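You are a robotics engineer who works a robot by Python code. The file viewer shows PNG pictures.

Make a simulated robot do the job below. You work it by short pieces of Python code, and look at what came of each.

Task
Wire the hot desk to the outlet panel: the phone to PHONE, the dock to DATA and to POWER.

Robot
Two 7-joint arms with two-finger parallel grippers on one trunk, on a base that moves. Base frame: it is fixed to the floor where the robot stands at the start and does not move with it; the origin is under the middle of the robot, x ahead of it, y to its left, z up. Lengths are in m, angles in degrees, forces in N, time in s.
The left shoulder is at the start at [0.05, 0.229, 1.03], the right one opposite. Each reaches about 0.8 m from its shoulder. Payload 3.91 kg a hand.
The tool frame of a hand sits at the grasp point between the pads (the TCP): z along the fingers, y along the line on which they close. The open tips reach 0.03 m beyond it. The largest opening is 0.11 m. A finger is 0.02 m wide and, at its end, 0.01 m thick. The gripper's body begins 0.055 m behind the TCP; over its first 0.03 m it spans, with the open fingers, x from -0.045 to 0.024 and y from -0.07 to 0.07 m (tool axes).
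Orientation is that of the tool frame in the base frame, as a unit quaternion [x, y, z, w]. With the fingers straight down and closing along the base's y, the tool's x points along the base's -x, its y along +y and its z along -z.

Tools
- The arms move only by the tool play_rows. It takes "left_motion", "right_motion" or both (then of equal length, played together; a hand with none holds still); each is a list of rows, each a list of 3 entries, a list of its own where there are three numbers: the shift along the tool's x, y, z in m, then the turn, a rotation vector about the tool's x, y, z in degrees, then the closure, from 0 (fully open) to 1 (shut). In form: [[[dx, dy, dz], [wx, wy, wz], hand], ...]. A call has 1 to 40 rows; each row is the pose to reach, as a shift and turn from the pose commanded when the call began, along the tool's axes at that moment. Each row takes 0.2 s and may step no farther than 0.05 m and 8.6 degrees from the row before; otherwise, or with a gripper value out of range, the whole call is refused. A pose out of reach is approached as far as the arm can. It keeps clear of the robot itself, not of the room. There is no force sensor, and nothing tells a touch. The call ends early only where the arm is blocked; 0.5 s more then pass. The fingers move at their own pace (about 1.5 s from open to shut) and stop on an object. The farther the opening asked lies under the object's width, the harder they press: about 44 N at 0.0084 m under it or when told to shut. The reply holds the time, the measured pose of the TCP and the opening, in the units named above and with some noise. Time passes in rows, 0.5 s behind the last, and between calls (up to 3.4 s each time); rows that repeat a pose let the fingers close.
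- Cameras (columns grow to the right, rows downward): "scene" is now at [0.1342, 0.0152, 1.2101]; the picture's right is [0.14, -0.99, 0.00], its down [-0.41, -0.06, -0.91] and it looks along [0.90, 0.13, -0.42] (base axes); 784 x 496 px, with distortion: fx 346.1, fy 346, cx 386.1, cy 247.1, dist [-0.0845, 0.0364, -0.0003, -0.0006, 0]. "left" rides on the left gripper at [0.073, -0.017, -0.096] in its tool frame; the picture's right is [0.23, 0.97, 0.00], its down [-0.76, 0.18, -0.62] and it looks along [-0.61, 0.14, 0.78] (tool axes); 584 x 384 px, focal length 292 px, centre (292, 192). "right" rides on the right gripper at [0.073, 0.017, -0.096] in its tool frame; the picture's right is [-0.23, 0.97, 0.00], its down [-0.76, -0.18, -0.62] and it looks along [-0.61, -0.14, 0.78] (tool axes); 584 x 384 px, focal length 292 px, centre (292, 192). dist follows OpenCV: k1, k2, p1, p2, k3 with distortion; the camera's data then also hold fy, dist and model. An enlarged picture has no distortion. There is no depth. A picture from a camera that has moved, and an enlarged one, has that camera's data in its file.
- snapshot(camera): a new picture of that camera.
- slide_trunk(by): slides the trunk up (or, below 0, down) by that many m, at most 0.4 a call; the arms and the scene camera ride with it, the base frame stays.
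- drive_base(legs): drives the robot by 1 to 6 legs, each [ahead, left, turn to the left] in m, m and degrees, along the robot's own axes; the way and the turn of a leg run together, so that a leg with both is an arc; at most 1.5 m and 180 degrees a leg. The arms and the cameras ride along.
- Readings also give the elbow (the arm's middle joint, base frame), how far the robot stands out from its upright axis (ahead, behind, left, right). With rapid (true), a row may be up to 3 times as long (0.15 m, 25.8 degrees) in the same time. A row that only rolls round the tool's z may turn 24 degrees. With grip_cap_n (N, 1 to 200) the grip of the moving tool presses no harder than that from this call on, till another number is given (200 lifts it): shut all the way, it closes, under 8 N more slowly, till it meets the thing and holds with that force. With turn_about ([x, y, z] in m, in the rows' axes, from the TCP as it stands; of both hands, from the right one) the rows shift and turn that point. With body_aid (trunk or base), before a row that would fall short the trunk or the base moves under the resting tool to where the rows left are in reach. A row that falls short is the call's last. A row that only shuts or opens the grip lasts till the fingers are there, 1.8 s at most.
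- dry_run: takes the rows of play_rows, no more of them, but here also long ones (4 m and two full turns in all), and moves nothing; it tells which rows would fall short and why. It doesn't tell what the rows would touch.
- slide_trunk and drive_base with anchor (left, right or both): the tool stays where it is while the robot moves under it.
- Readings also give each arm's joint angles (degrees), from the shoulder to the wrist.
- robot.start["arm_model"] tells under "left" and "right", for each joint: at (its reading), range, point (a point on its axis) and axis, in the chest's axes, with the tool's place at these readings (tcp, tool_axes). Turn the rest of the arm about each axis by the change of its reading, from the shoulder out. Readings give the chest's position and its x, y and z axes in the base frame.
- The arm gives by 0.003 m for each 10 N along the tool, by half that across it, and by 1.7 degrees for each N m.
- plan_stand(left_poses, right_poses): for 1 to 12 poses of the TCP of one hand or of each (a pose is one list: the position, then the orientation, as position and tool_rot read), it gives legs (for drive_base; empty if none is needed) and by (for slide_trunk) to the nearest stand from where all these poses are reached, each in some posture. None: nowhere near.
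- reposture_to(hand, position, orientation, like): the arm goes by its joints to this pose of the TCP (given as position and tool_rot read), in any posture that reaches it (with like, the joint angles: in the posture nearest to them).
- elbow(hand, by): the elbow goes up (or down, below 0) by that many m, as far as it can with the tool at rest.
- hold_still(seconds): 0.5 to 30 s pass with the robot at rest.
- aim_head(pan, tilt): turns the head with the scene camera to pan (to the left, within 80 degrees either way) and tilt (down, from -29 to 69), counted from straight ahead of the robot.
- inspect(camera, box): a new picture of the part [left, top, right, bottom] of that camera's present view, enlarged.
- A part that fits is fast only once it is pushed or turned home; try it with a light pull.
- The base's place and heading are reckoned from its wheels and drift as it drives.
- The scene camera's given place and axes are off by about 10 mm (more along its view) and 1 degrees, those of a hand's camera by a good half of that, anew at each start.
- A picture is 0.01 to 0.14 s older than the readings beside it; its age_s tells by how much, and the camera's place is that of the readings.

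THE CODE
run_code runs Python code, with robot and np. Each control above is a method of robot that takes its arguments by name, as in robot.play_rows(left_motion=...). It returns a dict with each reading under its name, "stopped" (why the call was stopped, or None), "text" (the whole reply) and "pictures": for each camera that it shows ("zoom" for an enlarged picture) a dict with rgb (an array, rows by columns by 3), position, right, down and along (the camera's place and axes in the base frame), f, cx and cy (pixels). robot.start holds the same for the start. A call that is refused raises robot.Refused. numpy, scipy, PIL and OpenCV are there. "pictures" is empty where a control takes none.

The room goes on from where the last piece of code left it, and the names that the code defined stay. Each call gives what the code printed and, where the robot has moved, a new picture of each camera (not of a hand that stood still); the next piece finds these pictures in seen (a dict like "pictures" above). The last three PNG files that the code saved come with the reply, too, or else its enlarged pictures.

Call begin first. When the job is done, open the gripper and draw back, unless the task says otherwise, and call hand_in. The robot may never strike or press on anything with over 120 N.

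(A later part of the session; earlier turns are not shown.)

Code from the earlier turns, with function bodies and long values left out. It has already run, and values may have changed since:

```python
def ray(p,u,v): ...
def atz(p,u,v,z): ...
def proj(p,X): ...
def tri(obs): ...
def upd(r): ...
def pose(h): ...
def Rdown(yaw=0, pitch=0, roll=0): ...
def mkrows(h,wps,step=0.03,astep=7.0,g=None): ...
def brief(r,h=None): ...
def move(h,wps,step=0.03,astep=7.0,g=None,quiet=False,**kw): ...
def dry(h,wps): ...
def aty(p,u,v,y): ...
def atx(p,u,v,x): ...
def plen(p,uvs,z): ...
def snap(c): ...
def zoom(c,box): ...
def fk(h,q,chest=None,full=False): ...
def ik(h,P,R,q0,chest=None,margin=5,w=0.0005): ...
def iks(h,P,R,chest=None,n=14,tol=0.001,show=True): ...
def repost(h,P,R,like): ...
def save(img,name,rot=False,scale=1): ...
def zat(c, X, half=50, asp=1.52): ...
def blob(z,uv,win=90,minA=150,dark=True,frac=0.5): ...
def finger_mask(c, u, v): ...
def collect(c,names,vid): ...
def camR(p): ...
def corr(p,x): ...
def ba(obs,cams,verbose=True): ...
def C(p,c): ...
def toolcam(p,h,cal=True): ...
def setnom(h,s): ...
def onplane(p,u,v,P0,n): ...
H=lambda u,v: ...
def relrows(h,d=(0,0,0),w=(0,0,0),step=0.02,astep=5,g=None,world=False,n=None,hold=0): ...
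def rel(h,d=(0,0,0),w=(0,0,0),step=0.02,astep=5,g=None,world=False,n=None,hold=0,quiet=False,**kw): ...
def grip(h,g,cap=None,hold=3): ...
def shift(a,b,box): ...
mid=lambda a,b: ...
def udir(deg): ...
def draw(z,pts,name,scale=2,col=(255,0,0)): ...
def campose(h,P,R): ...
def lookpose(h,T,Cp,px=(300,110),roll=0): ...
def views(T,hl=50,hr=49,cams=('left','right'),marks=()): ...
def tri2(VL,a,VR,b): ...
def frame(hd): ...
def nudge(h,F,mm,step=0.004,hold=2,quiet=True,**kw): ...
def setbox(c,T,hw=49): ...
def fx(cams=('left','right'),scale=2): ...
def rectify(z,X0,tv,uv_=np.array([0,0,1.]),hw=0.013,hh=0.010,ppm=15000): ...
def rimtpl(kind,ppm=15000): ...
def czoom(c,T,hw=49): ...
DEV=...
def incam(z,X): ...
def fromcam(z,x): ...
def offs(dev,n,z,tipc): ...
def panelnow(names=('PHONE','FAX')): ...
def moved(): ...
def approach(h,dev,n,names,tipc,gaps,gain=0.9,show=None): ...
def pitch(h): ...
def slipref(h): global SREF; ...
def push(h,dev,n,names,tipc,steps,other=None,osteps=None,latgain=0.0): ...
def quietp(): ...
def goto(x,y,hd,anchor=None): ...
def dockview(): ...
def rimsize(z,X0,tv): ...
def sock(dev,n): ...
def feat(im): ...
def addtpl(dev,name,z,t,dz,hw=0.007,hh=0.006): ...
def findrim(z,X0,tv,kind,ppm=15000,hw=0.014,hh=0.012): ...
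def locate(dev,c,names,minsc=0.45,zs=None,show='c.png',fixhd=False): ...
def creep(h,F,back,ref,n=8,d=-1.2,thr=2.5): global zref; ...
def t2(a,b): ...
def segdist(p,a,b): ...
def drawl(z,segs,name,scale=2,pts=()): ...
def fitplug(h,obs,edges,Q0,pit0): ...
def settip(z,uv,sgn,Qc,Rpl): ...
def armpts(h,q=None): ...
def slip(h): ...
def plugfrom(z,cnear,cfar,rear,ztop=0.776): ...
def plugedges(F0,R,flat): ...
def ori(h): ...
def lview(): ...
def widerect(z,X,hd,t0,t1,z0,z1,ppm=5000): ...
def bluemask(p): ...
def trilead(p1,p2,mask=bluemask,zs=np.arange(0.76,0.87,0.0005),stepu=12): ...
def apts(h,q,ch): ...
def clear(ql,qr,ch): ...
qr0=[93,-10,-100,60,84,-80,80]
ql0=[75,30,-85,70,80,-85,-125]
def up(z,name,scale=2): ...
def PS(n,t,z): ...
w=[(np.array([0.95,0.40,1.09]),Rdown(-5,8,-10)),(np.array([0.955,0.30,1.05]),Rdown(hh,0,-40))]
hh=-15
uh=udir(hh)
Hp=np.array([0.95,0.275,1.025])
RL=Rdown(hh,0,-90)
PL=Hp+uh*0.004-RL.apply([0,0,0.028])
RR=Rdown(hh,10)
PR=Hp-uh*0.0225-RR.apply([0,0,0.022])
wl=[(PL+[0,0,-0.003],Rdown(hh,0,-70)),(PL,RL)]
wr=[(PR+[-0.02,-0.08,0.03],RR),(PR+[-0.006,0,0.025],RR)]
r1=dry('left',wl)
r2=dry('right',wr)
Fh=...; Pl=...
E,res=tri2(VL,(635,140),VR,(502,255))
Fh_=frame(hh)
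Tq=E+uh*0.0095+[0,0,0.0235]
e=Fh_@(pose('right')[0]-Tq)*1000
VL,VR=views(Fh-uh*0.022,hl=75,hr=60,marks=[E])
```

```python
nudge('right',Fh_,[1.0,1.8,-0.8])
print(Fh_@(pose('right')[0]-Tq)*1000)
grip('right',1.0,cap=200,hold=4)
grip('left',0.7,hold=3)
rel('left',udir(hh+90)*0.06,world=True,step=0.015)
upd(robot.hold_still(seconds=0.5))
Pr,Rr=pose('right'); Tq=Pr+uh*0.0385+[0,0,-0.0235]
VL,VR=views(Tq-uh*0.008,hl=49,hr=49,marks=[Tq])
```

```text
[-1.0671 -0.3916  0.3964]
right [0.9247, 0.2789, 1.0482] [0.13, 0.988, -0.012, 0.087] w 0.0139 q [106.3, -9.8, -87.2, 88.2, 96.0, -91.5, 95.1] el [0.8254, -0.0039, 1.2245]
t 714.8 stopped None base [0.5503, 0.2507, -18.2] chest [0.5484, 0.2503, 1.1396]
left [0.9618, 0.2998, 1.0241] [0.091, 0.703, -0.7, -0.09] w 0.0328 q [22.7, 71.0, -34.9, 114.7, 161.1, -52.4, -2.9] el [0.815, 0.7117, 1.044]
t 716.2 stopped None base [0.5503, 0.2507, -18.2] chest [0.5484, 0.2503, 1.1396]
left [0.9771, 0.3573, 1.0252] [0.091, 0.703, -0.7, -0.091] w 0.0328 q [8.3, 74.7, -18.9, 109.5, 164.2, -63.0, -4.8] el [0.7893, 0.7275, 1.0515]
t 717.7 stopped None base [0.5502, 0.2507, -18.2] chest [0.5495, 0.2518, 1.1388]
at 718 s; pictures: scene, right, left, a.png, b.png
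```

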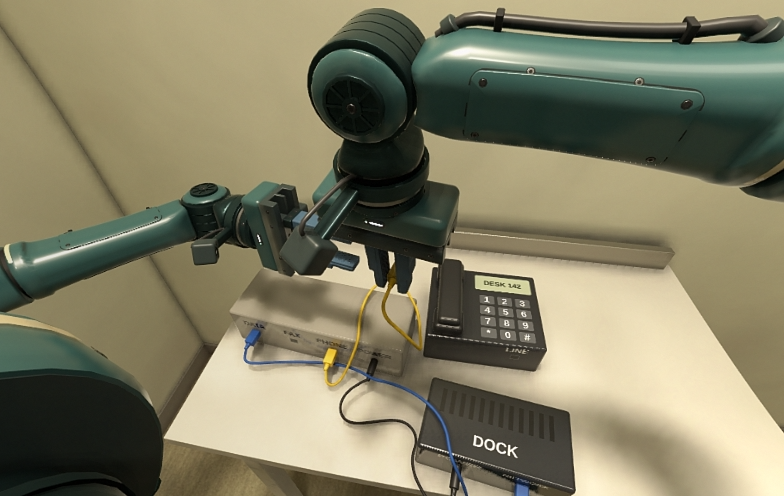

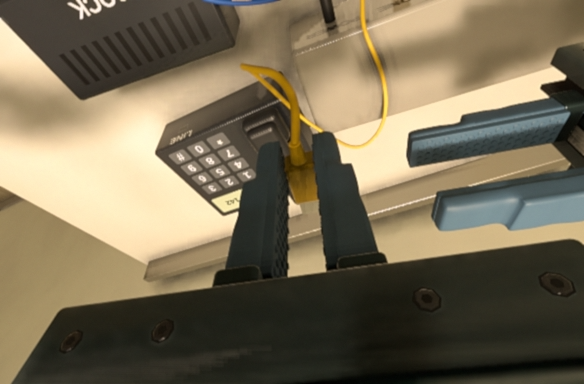

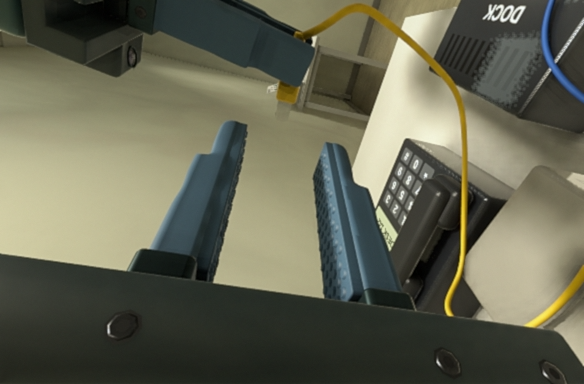

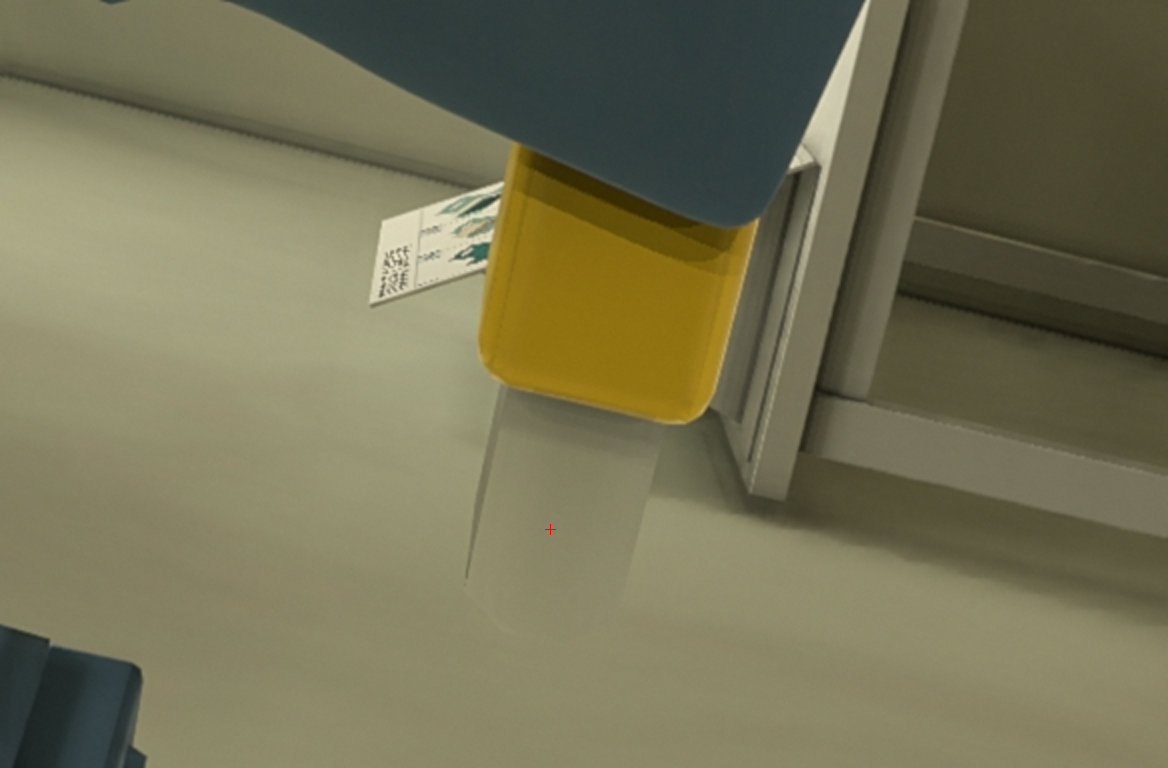

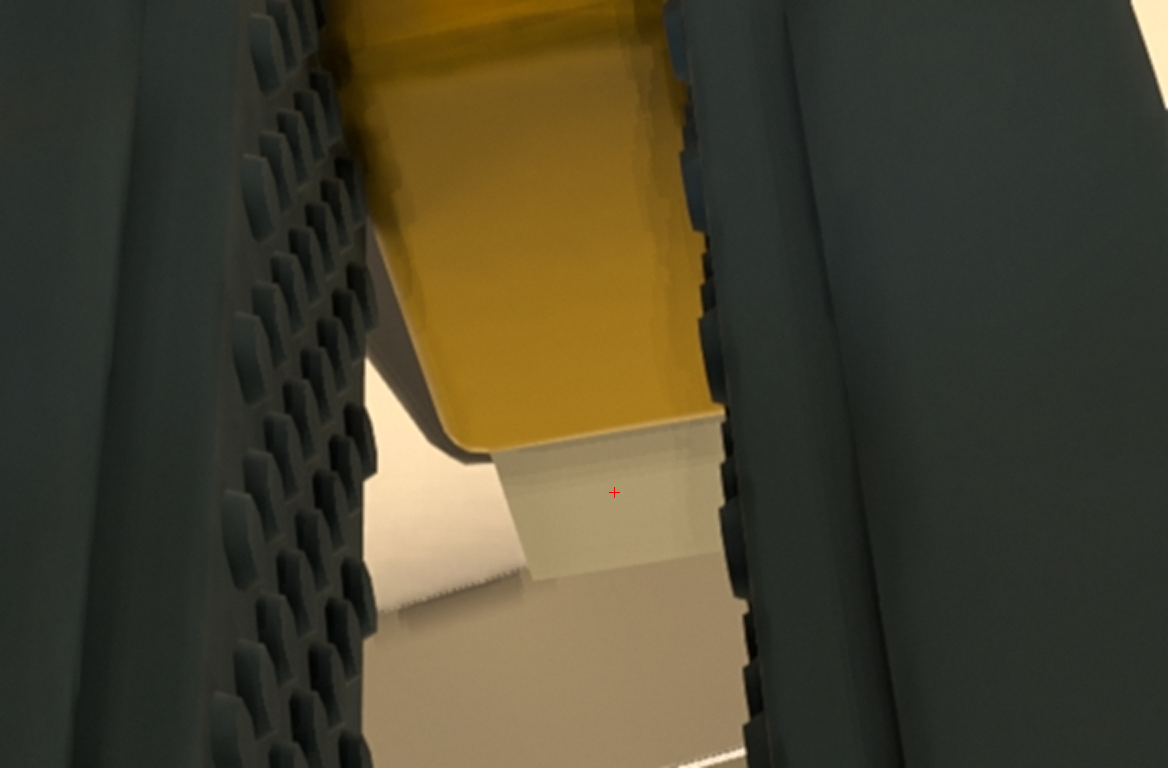

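```python
Qc,Rpl,gp=fitplug('right',[(VL,(465,586),(1,1)),(VL,(616,620),(1,-1)),(VR,(531,580),(-1,1))],[(VL,(662,426),(1,-1)),(VL,(509,389),(1,1))],Tq,10)
TIPC=settip(VR,(531,580),(-1,1),Qc,Rpl); Pr,Rr=pose('right'); TIPT=Rr.inv().apply(Qc+Rpl.apply([0.002,0,0])-Pr); print(TIPC,TIPT)
V2=dict(VL); a=VL['rgb'].astype(float); m=a[280:320,250:300].mean((0,1)); V2['rgb']=np.clip((a-m)*5+128,0,255).astype(np.uint8)
drawl(V2,plugedges(Qc-Rpl.apply([0.0113,0,0]),Rpl.as_matrix(),True),'a.png')
# stands for LINE
hdp=DEV['phone']['hd']; np_=udir(hdp); SL=sock('phone','LINE')
PRi=SL-np_*0.027+[0,0,0.023]; RRi=Rdown(hdp,11); PLi=np.r_[(SL+np_*0.17)[:2],0.822]; RLi=Rdown(hdp-180,4)
for st in [(0.55,0.25,-18),(0.55,0.2,-18),(0.55,0.15,-18),(0.55,0.1,-15),(0.55,0.15,-25),(0.53,0.10,-20),(0.55,0.05,-10)]:
    ch=[st[0],st[1],1.13,st[2]]
    qr,er=ik('right',PRi,RRi,qr0,ch); ql,el=ik('left',PLi,RLi,ql0,ch)
    print(st,qr.round(0),round(er,4),ql.round(0),round(el,4),clear(ql,qr,ch))
```

```text
Q [0.9629 0.2705 1.0248] in tool [-0.0343  0.0018  0.0299] grip pitch 10.508369395103356 res [ 0.3 -0.5  1.1 -0.7  0.7  1.9 -1.5  0.8]
[0.0119 0.0096 0.164 ] [-0.0363  0.0018  0.0303]
(0.55, 0.25, -18) [ 76.  21. -96. 100.  65. -77.  67.] 0.0 [  78.  -14.  -87.    8.   85.  -79. -143.] 0.0198 (np.float64(0.142), np.float64(0.142))
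(0.55, 0.2, -18) [ 77.  13. -97.  96.  66. -78.  72.] 0.0 [  77.   -8.  -77.   13.   75.  -84. -144.] 0.0 (np.float64(0.139), np.float64(0.139))
(0.55, 0.15, -18) [ 77.   5. -98.  92.  66. -79.  75.] 0.0 [  77.   10.  -87.   41.   84.  -84. -134.] 0.0 (np.float64(0.17), np.float64(0.17))
(0.55, 0.1, -15) [ 76.  -0. -98.  88.  66. -80.  80.] 0.0 [  77.   14.  -89.   46.   85.  -83. -135.] 0.0 (np.float64(0.166), np.float64(0.166))
(0.55, 0.15, -25) [ 75.  -3. -96.  85.  65. -79.  69.] 0.0 [  77.   24.  -89.   56.   86.  -82. -126.] 0.0 (np.float64(0.192), np.float64(0.192))
(0.53, 0.1, -20) [ 75.  -8. -96.  78.  65. -80.  72.] 0.0 [  77.   21.  -88.   48.   85.  -83. -136.] 0.0 (np.float64(0.165), np.float64(0.165))
(0.55, 0.05, -10) [ 76.  -4. -97.  85.  66. -82.  85.] 0.0 [  78.   13.  -89.   45.   85.  -83. -141.] 0.0 (np.float64(0.149), np.float64(0.149))
at 718 s; pictures: a.png
```

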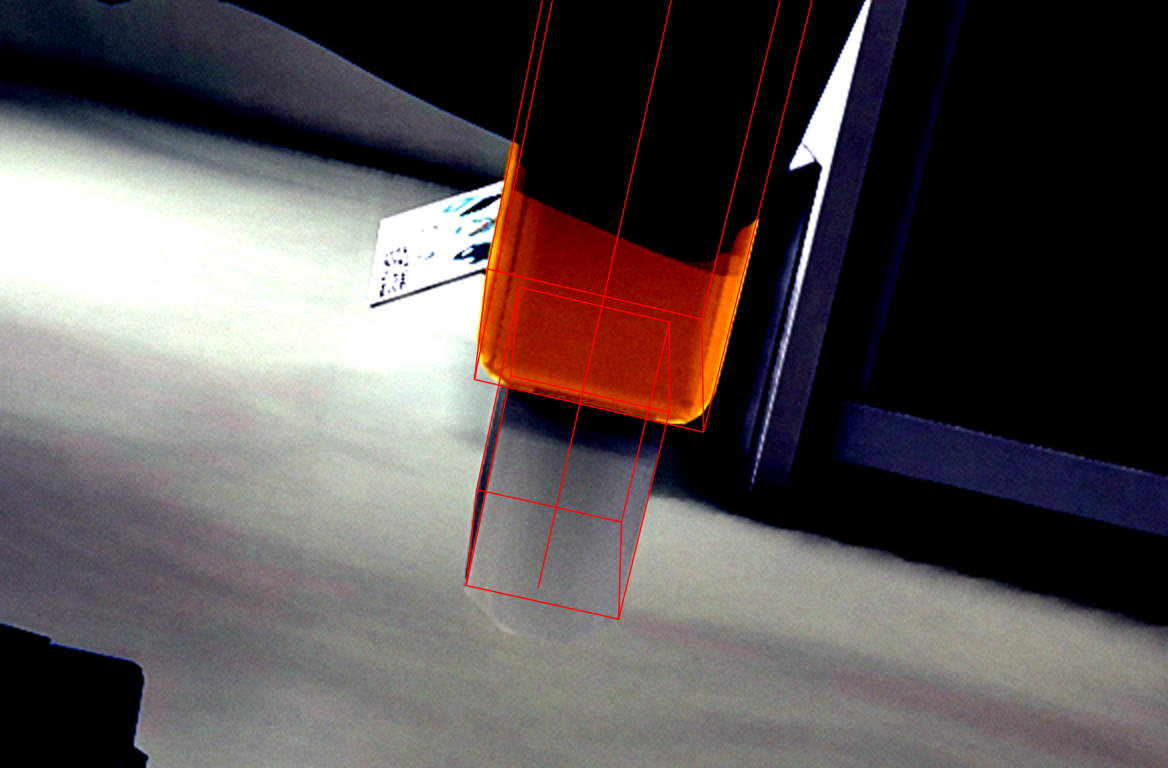

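```python
TIPC=TIPC*0.1652/TIPC[2]; TIPT=np.array([-0.0358,-0.0003,0.0295])
move('left',[(np.array([1.02,0.45,1.03]),Rdown(hh,0,-65)),(np.array([1.10,0.55,1.03]),Rdown(hh,0,0))],step=0.025,astep=8,g=0.55)
w=[(np.array([0.91,0.27,1.12]),Rdown(-15,14)),(np.array([0.86,0.19,1.15]),Rdown(-20,16))]
dry('right',w+[(np.array([0.80,0.04,1.08]),Rdown(-20,12))]); move('right',w,step=0.015)
```

```text
left [1.0997, 0.55, 1.0278] [0.133, 0.991, 0.002, -0.001] w 0.0495 q [64.2, 71.0, -43.1, 92.7, 82.3, -112.6, 19.6] el [0.8624, 0.6919, 1.1034]
t 721.5 stopped None base [0.5503, 0.2508, -18.2] chest [0.5499, 0.2516, 1.143]
every row is in reach
right [0.8608, 0.1925, 1.1479] [0.174, 0.975, -0.022, 0.134] w 0.0139 q [118.7, 7.7, -77.7, 107.2, 106.8, -99.6, 104.4] el [0.7751, -0.089, 1.2916]
t 724.4 stopped None base [0.5503, 0.2508, -18.2] chest [0.5491, 0.2512, 1.138]
at 724 s; pictures: scene, right, left
```

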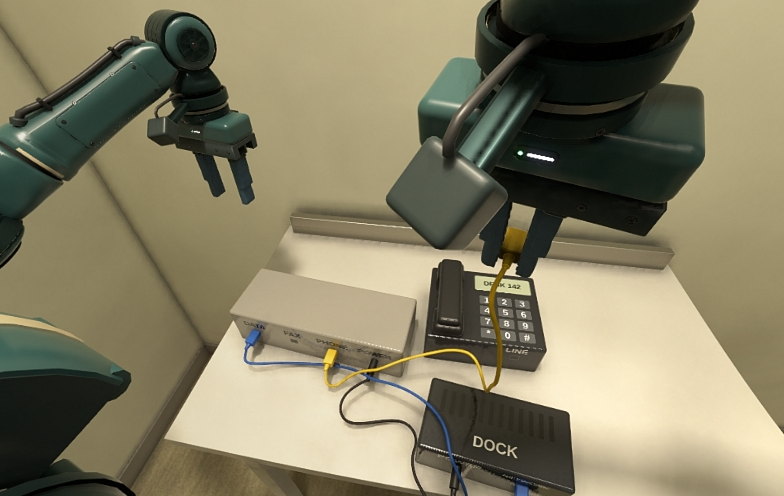

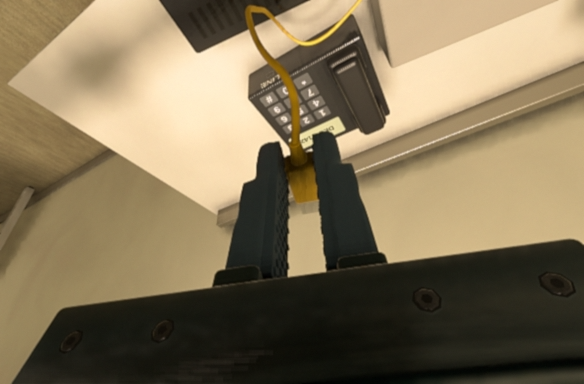

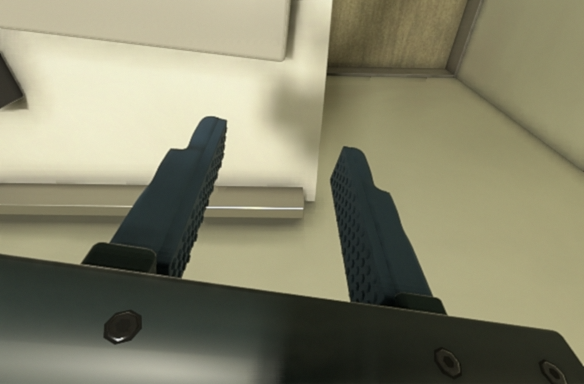

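```python
move('right',[(np.array([0.84,0.18,1.09]),Rdown(-10,12))],step=0.015)
goto(0.55,0.15,-19)
upd(robot.aim_head(pan=20,tilt=46))
```

```text
right [0.8385, 0.1799, 1.0899] [0.083, 0.991, -0.01, 0.108] w 0.0139 q [111.3, 11.8, -79.8, 118.0, 102.9, -94.7, 99.5] el [0.7817, -0.1113, 1.2545]
t 726.4 stopped None base [0.5503, 0.2507, -18.2] chest [0.549, 0.2512, 1.1381]
left [1.1048, 0.4434, 1.0289] [0.14, 0.99, 0.0, 0.001] w 0.0495 q [64.6, 70.9, -42.9, 92.6, 82.4, -113.1, 19.7] el [0.8676, 0.5886, 1.1069]
right [0.8366, 0.0764, 1.091] [0.091, 0.99, -0.011, 0.107] w 0.0139 q [111.3, 11.7, -79.8, 117.9, 103.0, -94.8, 99.5] el [0.7774, -0.2178, 1.2547]
t 728.2 stopped None base [0.5458, 0.1503, -19.1] chest [0.55, 0.153, 1.139]
at 729 s; pictures: scene, right, left
```

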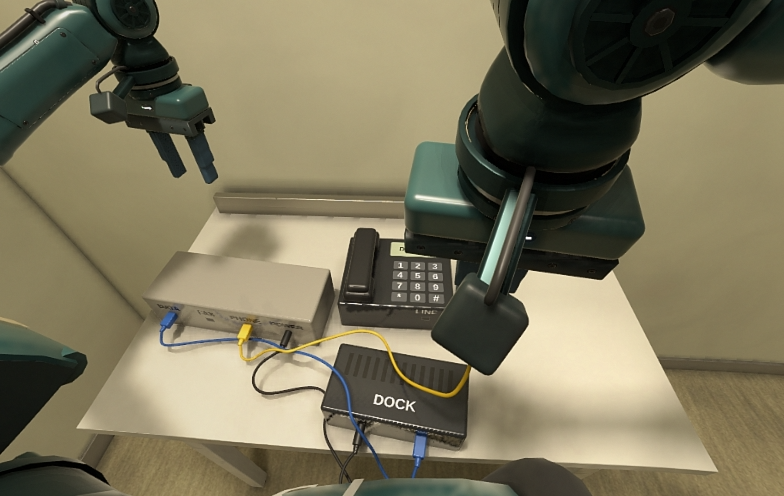

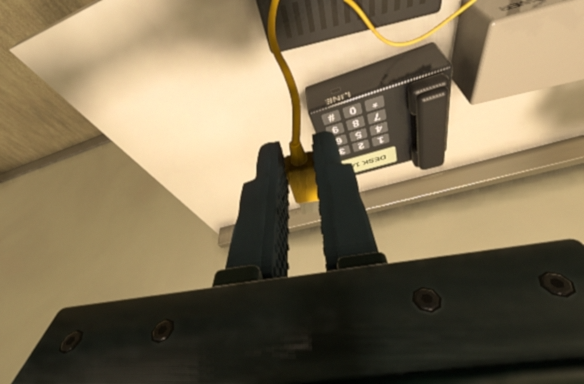

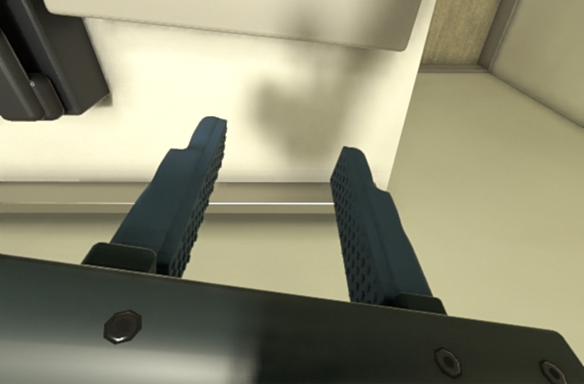

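```python
P,R=lookpose('left',[0.94,0.12,0.84],[1.04,0.46,1.03])
w=[(np.array([1.06,0.42,1.02]),Rdown(-60,10)),(P,R)]
dry('left',w); move('left',w,g=0.0,astep=8)
Ri=Rdown(hdp,gp+0.7); Pi=SL-np_*0.016-Ri.apply(TIPT); print(Pi)
w=[(np.array([0.86,0.05,1.0]),Ri),(np.array([0.915,0.06,0.93]),Ri),(np.r_[Pi[0]-0.002,0.08,0.89],Ri)]
move('right',w,step=0.015)
upd(robot.hold_still(seconds=0.5))
zl=C(zoom('left',[170,10,470,207]),'left'); up(zl,'a.png')
```

```text
look [1.0065 0.346  1.002 ] [-114.6184   39.2024]
every row is in reach
left [1.0059, 0.3445, 1.0015] [0.792, 0.509, -0.284, 0.181] w 0.11 q [45.6, 83.4, -40.4, 106.0, 125.0, -85.9, -74.5] el [0.8146, 0.6275, 1.1152]
t 732.5 stopped None base [0.5458, 0.15, -19.0] chest [0.55, 0.1529, 1.139]
[0.9336 0.0921 0.823 ]
right [0.9328, 0.0791, 0.8888] [0.026, 0.995, -0.003, 0.1] w 0.0139 q [88.3, 7.5, -100.6, 102.8, 74.4, -78.1, 82.1] el [0.8068, -0.2007, 1.1315]
t 736.2 stopped None base [0.5458, 0.15, -19.1] chest [0.5489, 0.152, 1.1414]
at 737 s; pictures: scene, right, left, a.png
```

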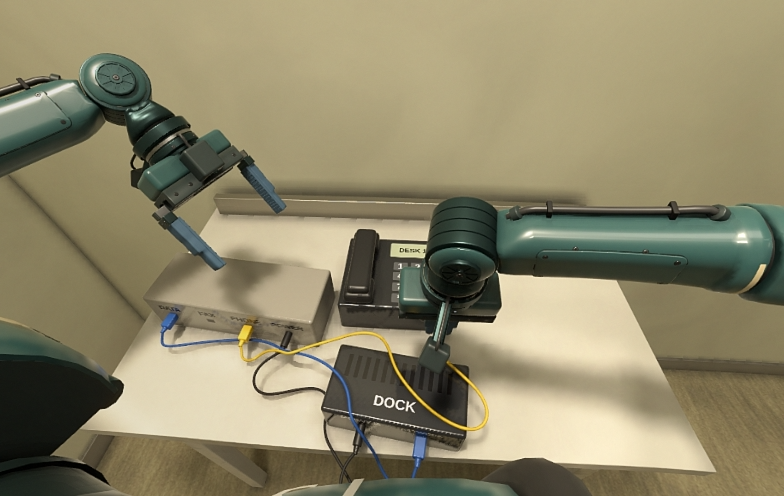

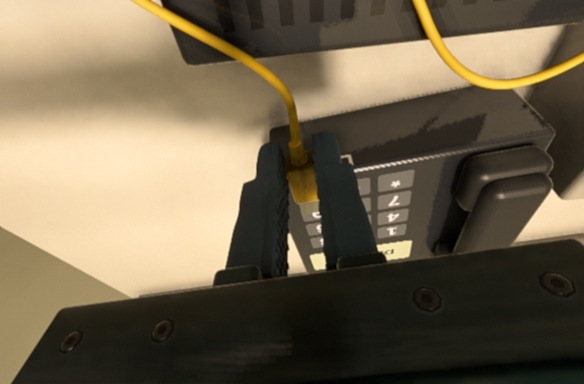

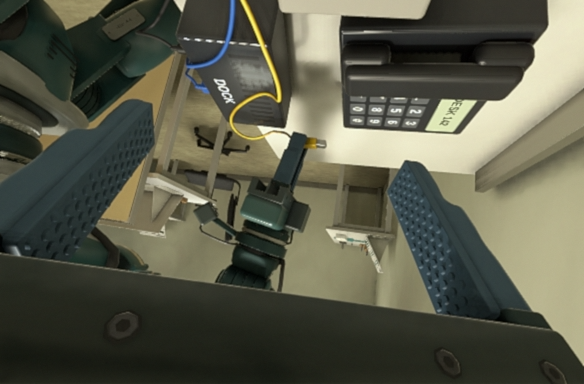

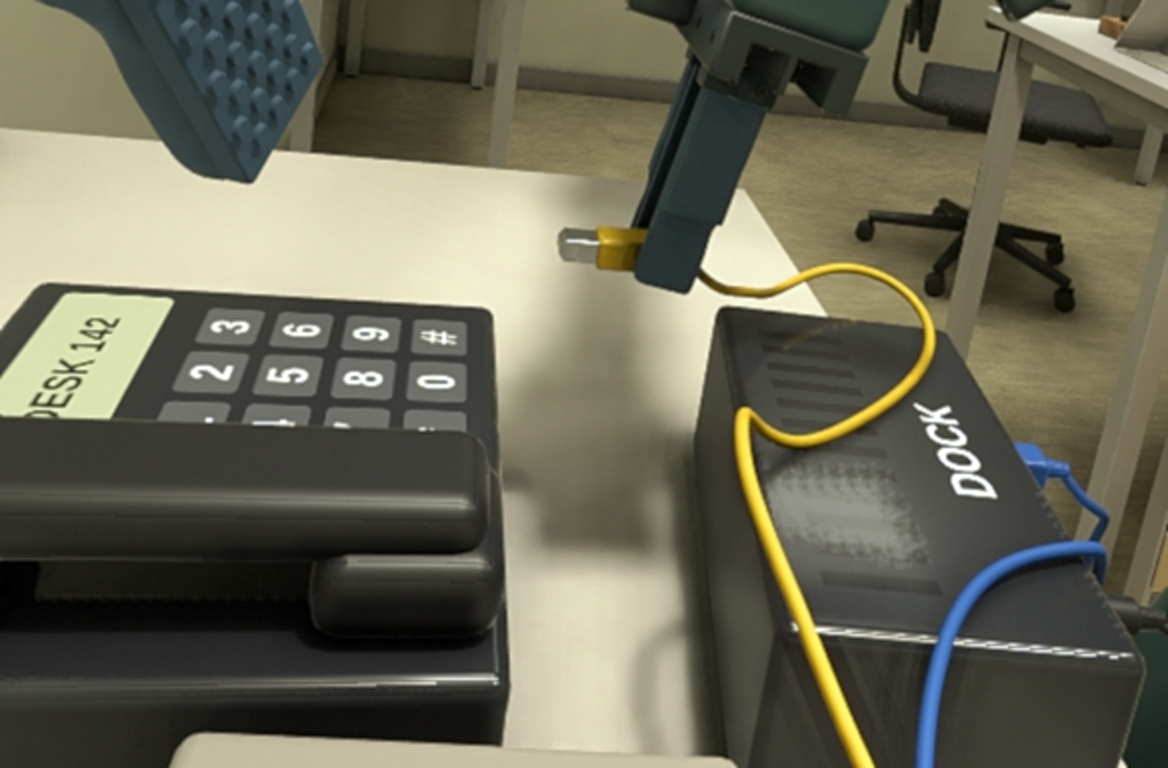

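```python
tp=udir(hdp+90)
def PP(n,t,z): return np.r_[(sock('phone','LINE')+udir(DEV['phone']['hd'])*n+udir(DEV['phone']['hd']+90)*t)[:2],z]
def PD(n,t,z): return np.r_[(sock('dock','NET')+udir(DEV['dock']['hd'])*n+udir(DEV['dock']['hd']+90)*t)[:2],z]
def phsegs():
    c=[PP(0,-0.0436,0.765),PP(0,0.140,0.765),PP(0,0.140,0.83),PP(0,-0.0436,0.83)]
    s=[(c[i],c[(i+1)%4]) for i in range(4)]
    s+=[(PD(0.10,-0.045,0.829),PD(0.10,0.125,0.829)),(PD(0.10,-0.045,0.829),PD(0.0,-0.045,0.829))]
    return s
p=C(snap('right'),'right'); drawl(p,phsegs(),'a.png',pts=[sock('phone','LINE')])
move('right',[(np.r_[Pi[0]+0.002,Pi[1],0.86],Ri)],step=0.01)
upd(robot.hold_still(seconds=0.5))
p=C(snap('right'),'right'); drawl(p,phsegs(),'b.png',pts=[sock('phone','LINE')])
zl=C(zoom('left',[210,50,410,181]),'left'); up(zl,'c.png')
```

```text
right [0.9349, 0.093, 0.8616] [0.02, 0.995, -0.001, 0.097] w 0.0139 q [86.6, 4.1, -103.8, 99.0, 73.1, -75.0, 82.3] el [0.8119, -0.1852, 1.1167]
t 738.0 stopped None base [0.5458, 0.15, -19.1] chest [0.5493, 0.152, 1.1419]
at 739 s; pictures: scene, right, a.png, b.png, c.png
```

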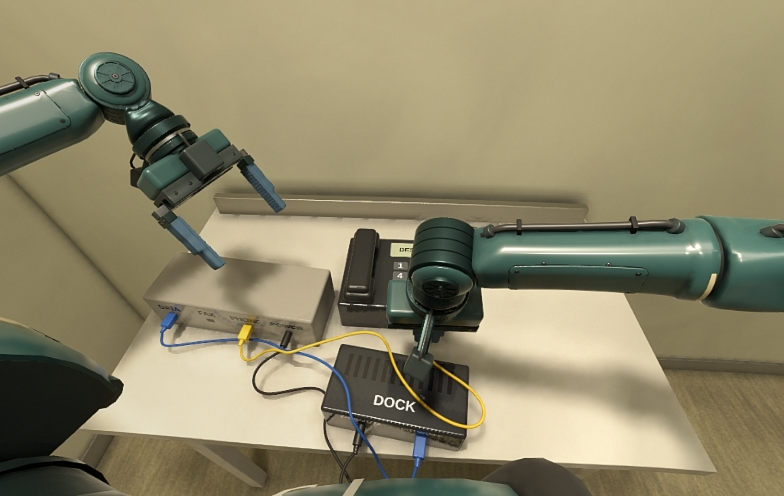

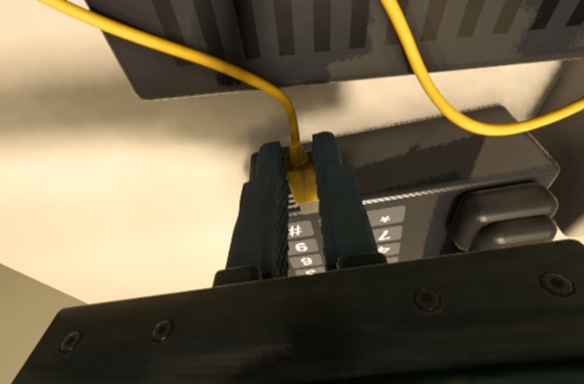

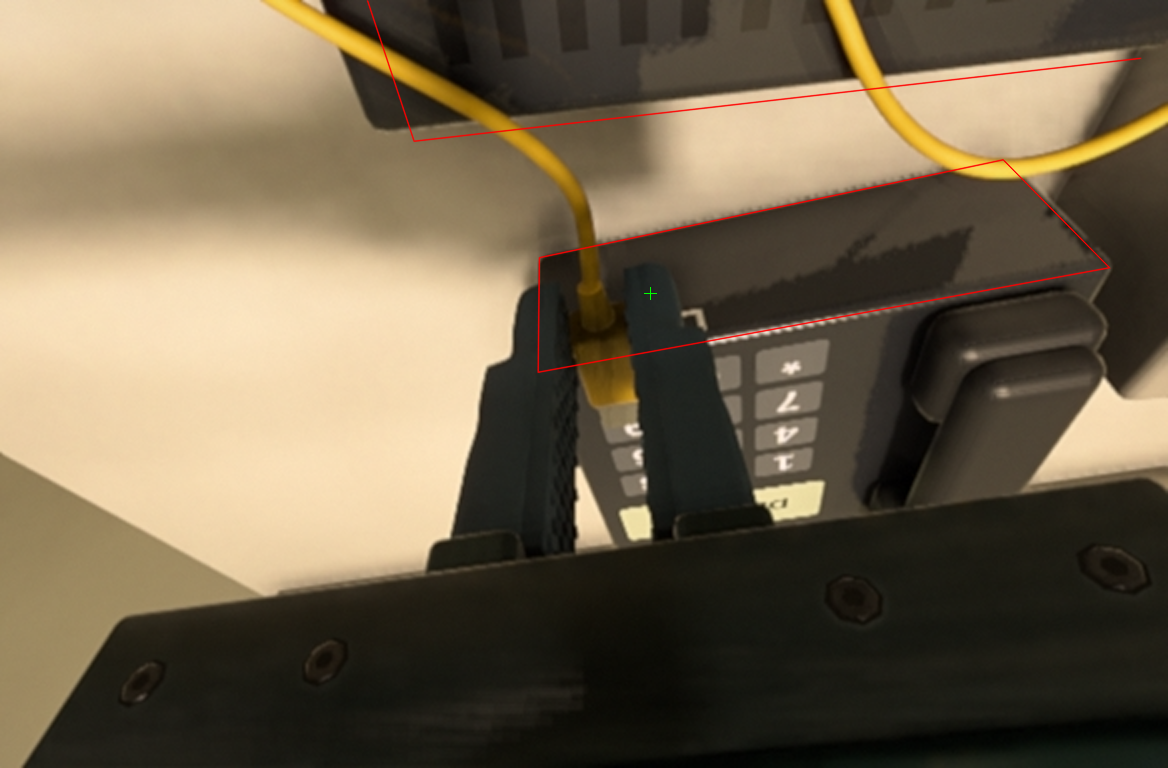

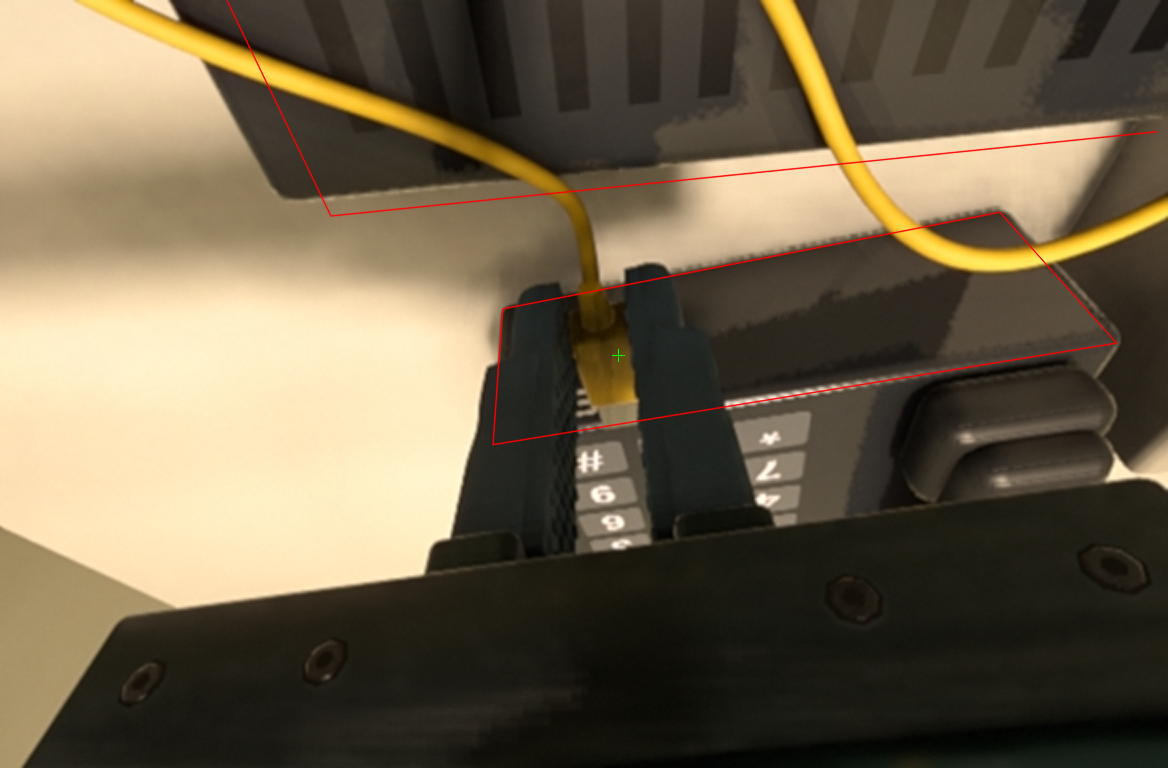

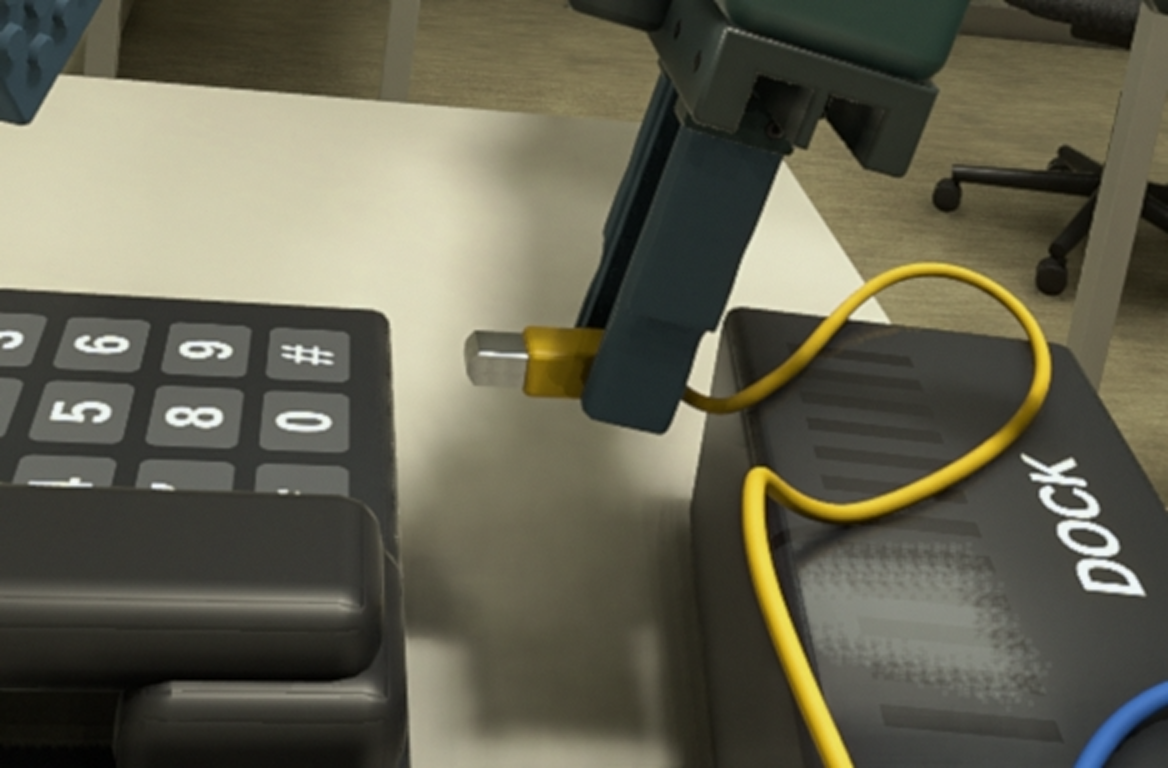

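```python
Pi=sock('phone','LINE')-np_*0.0145-Ri.apply(TIPT)
move('right',[(Pi,Ri)],step=0.006)
upd(robot.hold_still(seconds=0.5))
p=C(snap('right'),'right'); drawl(p,phsegs(),'b.png',pts=[sock('phone','LINE')])
zl=C(zoom('left',[210,30,410,161]),'left'); up(zl,'c.png')
z=czoom('right',sock('phone','LINE')+[0,0,0.005]); up(z,'a.png')
```

```text
right [0.9352, 0.0928, 0.8222] [0.026, 0.995, -0.004, 0.095] w 0.0139 q [82.4, 3.5, -106.7, 96.4, 68.9, -72.4, 82.7] el [0.8128, -0.1808, 1.0963]
t 740.3 stopped None base [0.5458, 0.15, -19.1] chest [0.5496, 0.152, 1.1415]
at 741 s; pictures: scene, right, b.png, c.png, a.png
```

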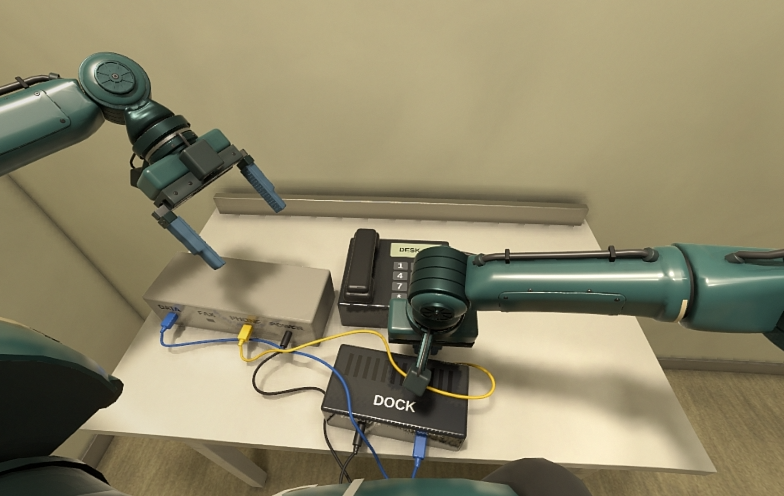

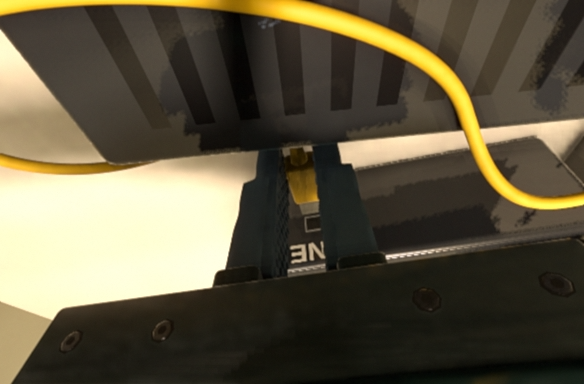

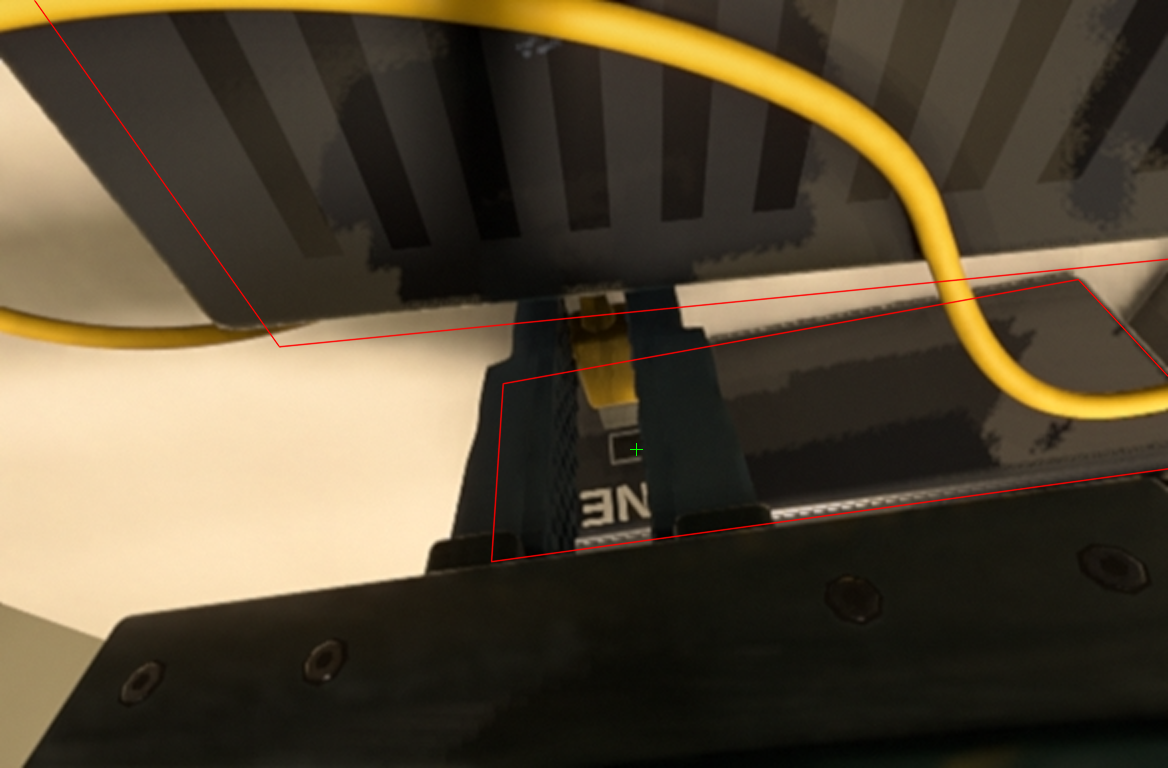

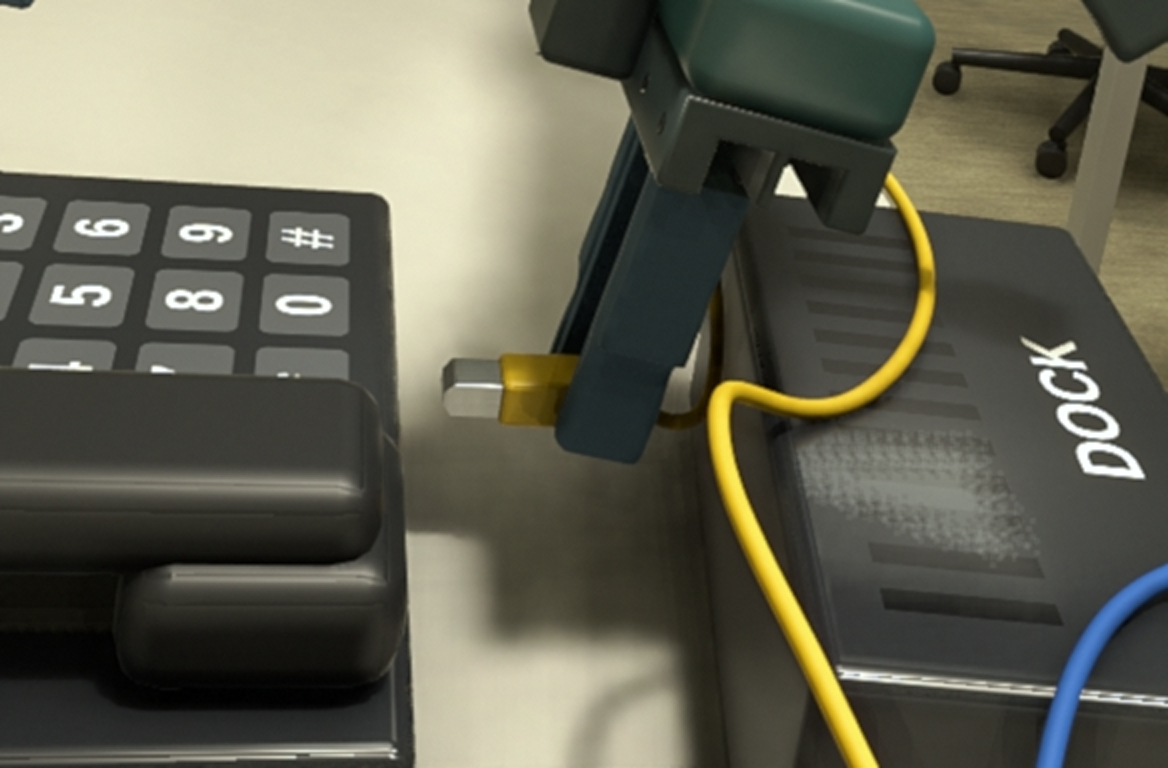

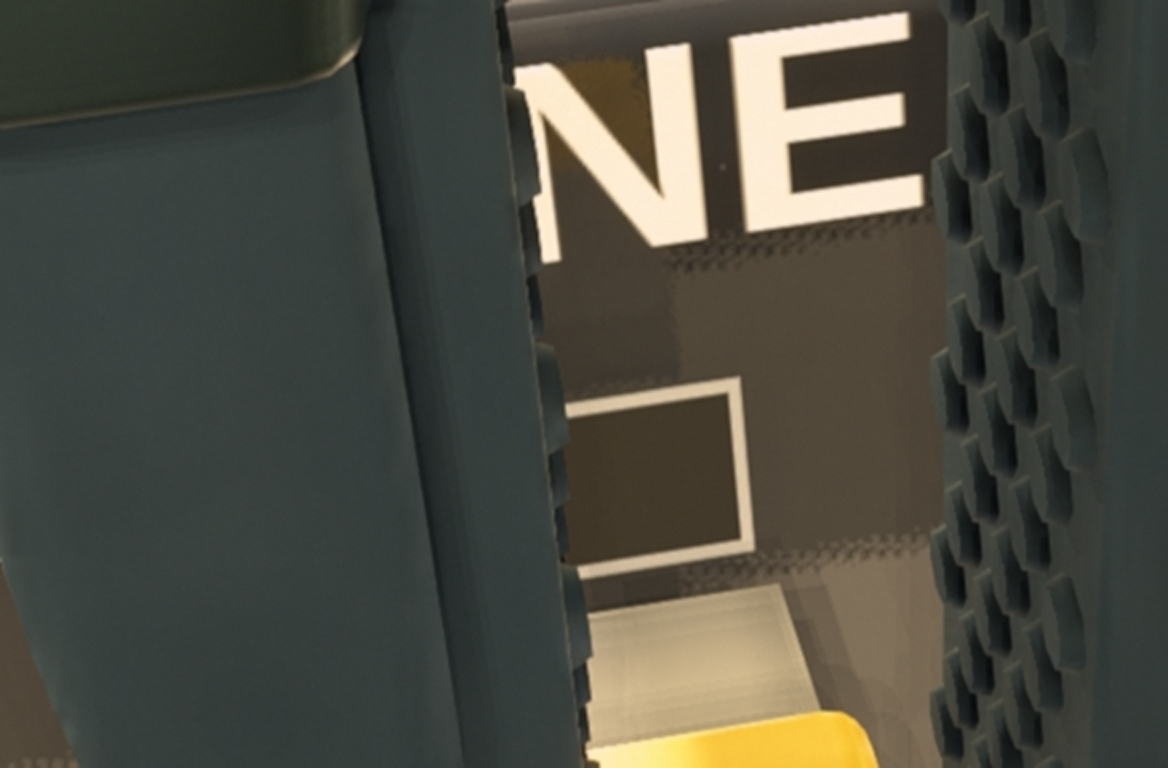

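```python
SL=sock('phone','LINE')
P,R=lookpose('left',SL-np_*0.005,[0.90,0.41,0.985],px=(290,95))
r=dry('left',[(P,R)])
if 'every row' in r['text']:
    move('left',[(P,R)],step=0.02)
    upd(robot.hold_still(seconds=0.5))
    VL=czoom('left',SL-np_*0.008); VR=czoom('right',SL+[0,0,0.004]); draw(VL,[SL,fromcam(VR,TIPC)],'a.png'); draw(VR,[SL],'b.png')
```

```text
look [0.9358 0.2961 0.96  ] [-80.7321  40.6592]
every row is in reach
left [0.9357, 0.298, 0.9595] [0.609, 0.712, -0.226, 0.265] w 0.11 q [35.4, 104.9, -50.1, 138.0, 114.5, -36.5, -40.5] el [0.743, 0.65, 1.1973]
t 742.4 stopped None base [0.5458, 0.15, -19.1] chest [0.5478, 0.1523, 1.1369]
at 743 s; pictures: scene, left, a.png, b.png
```

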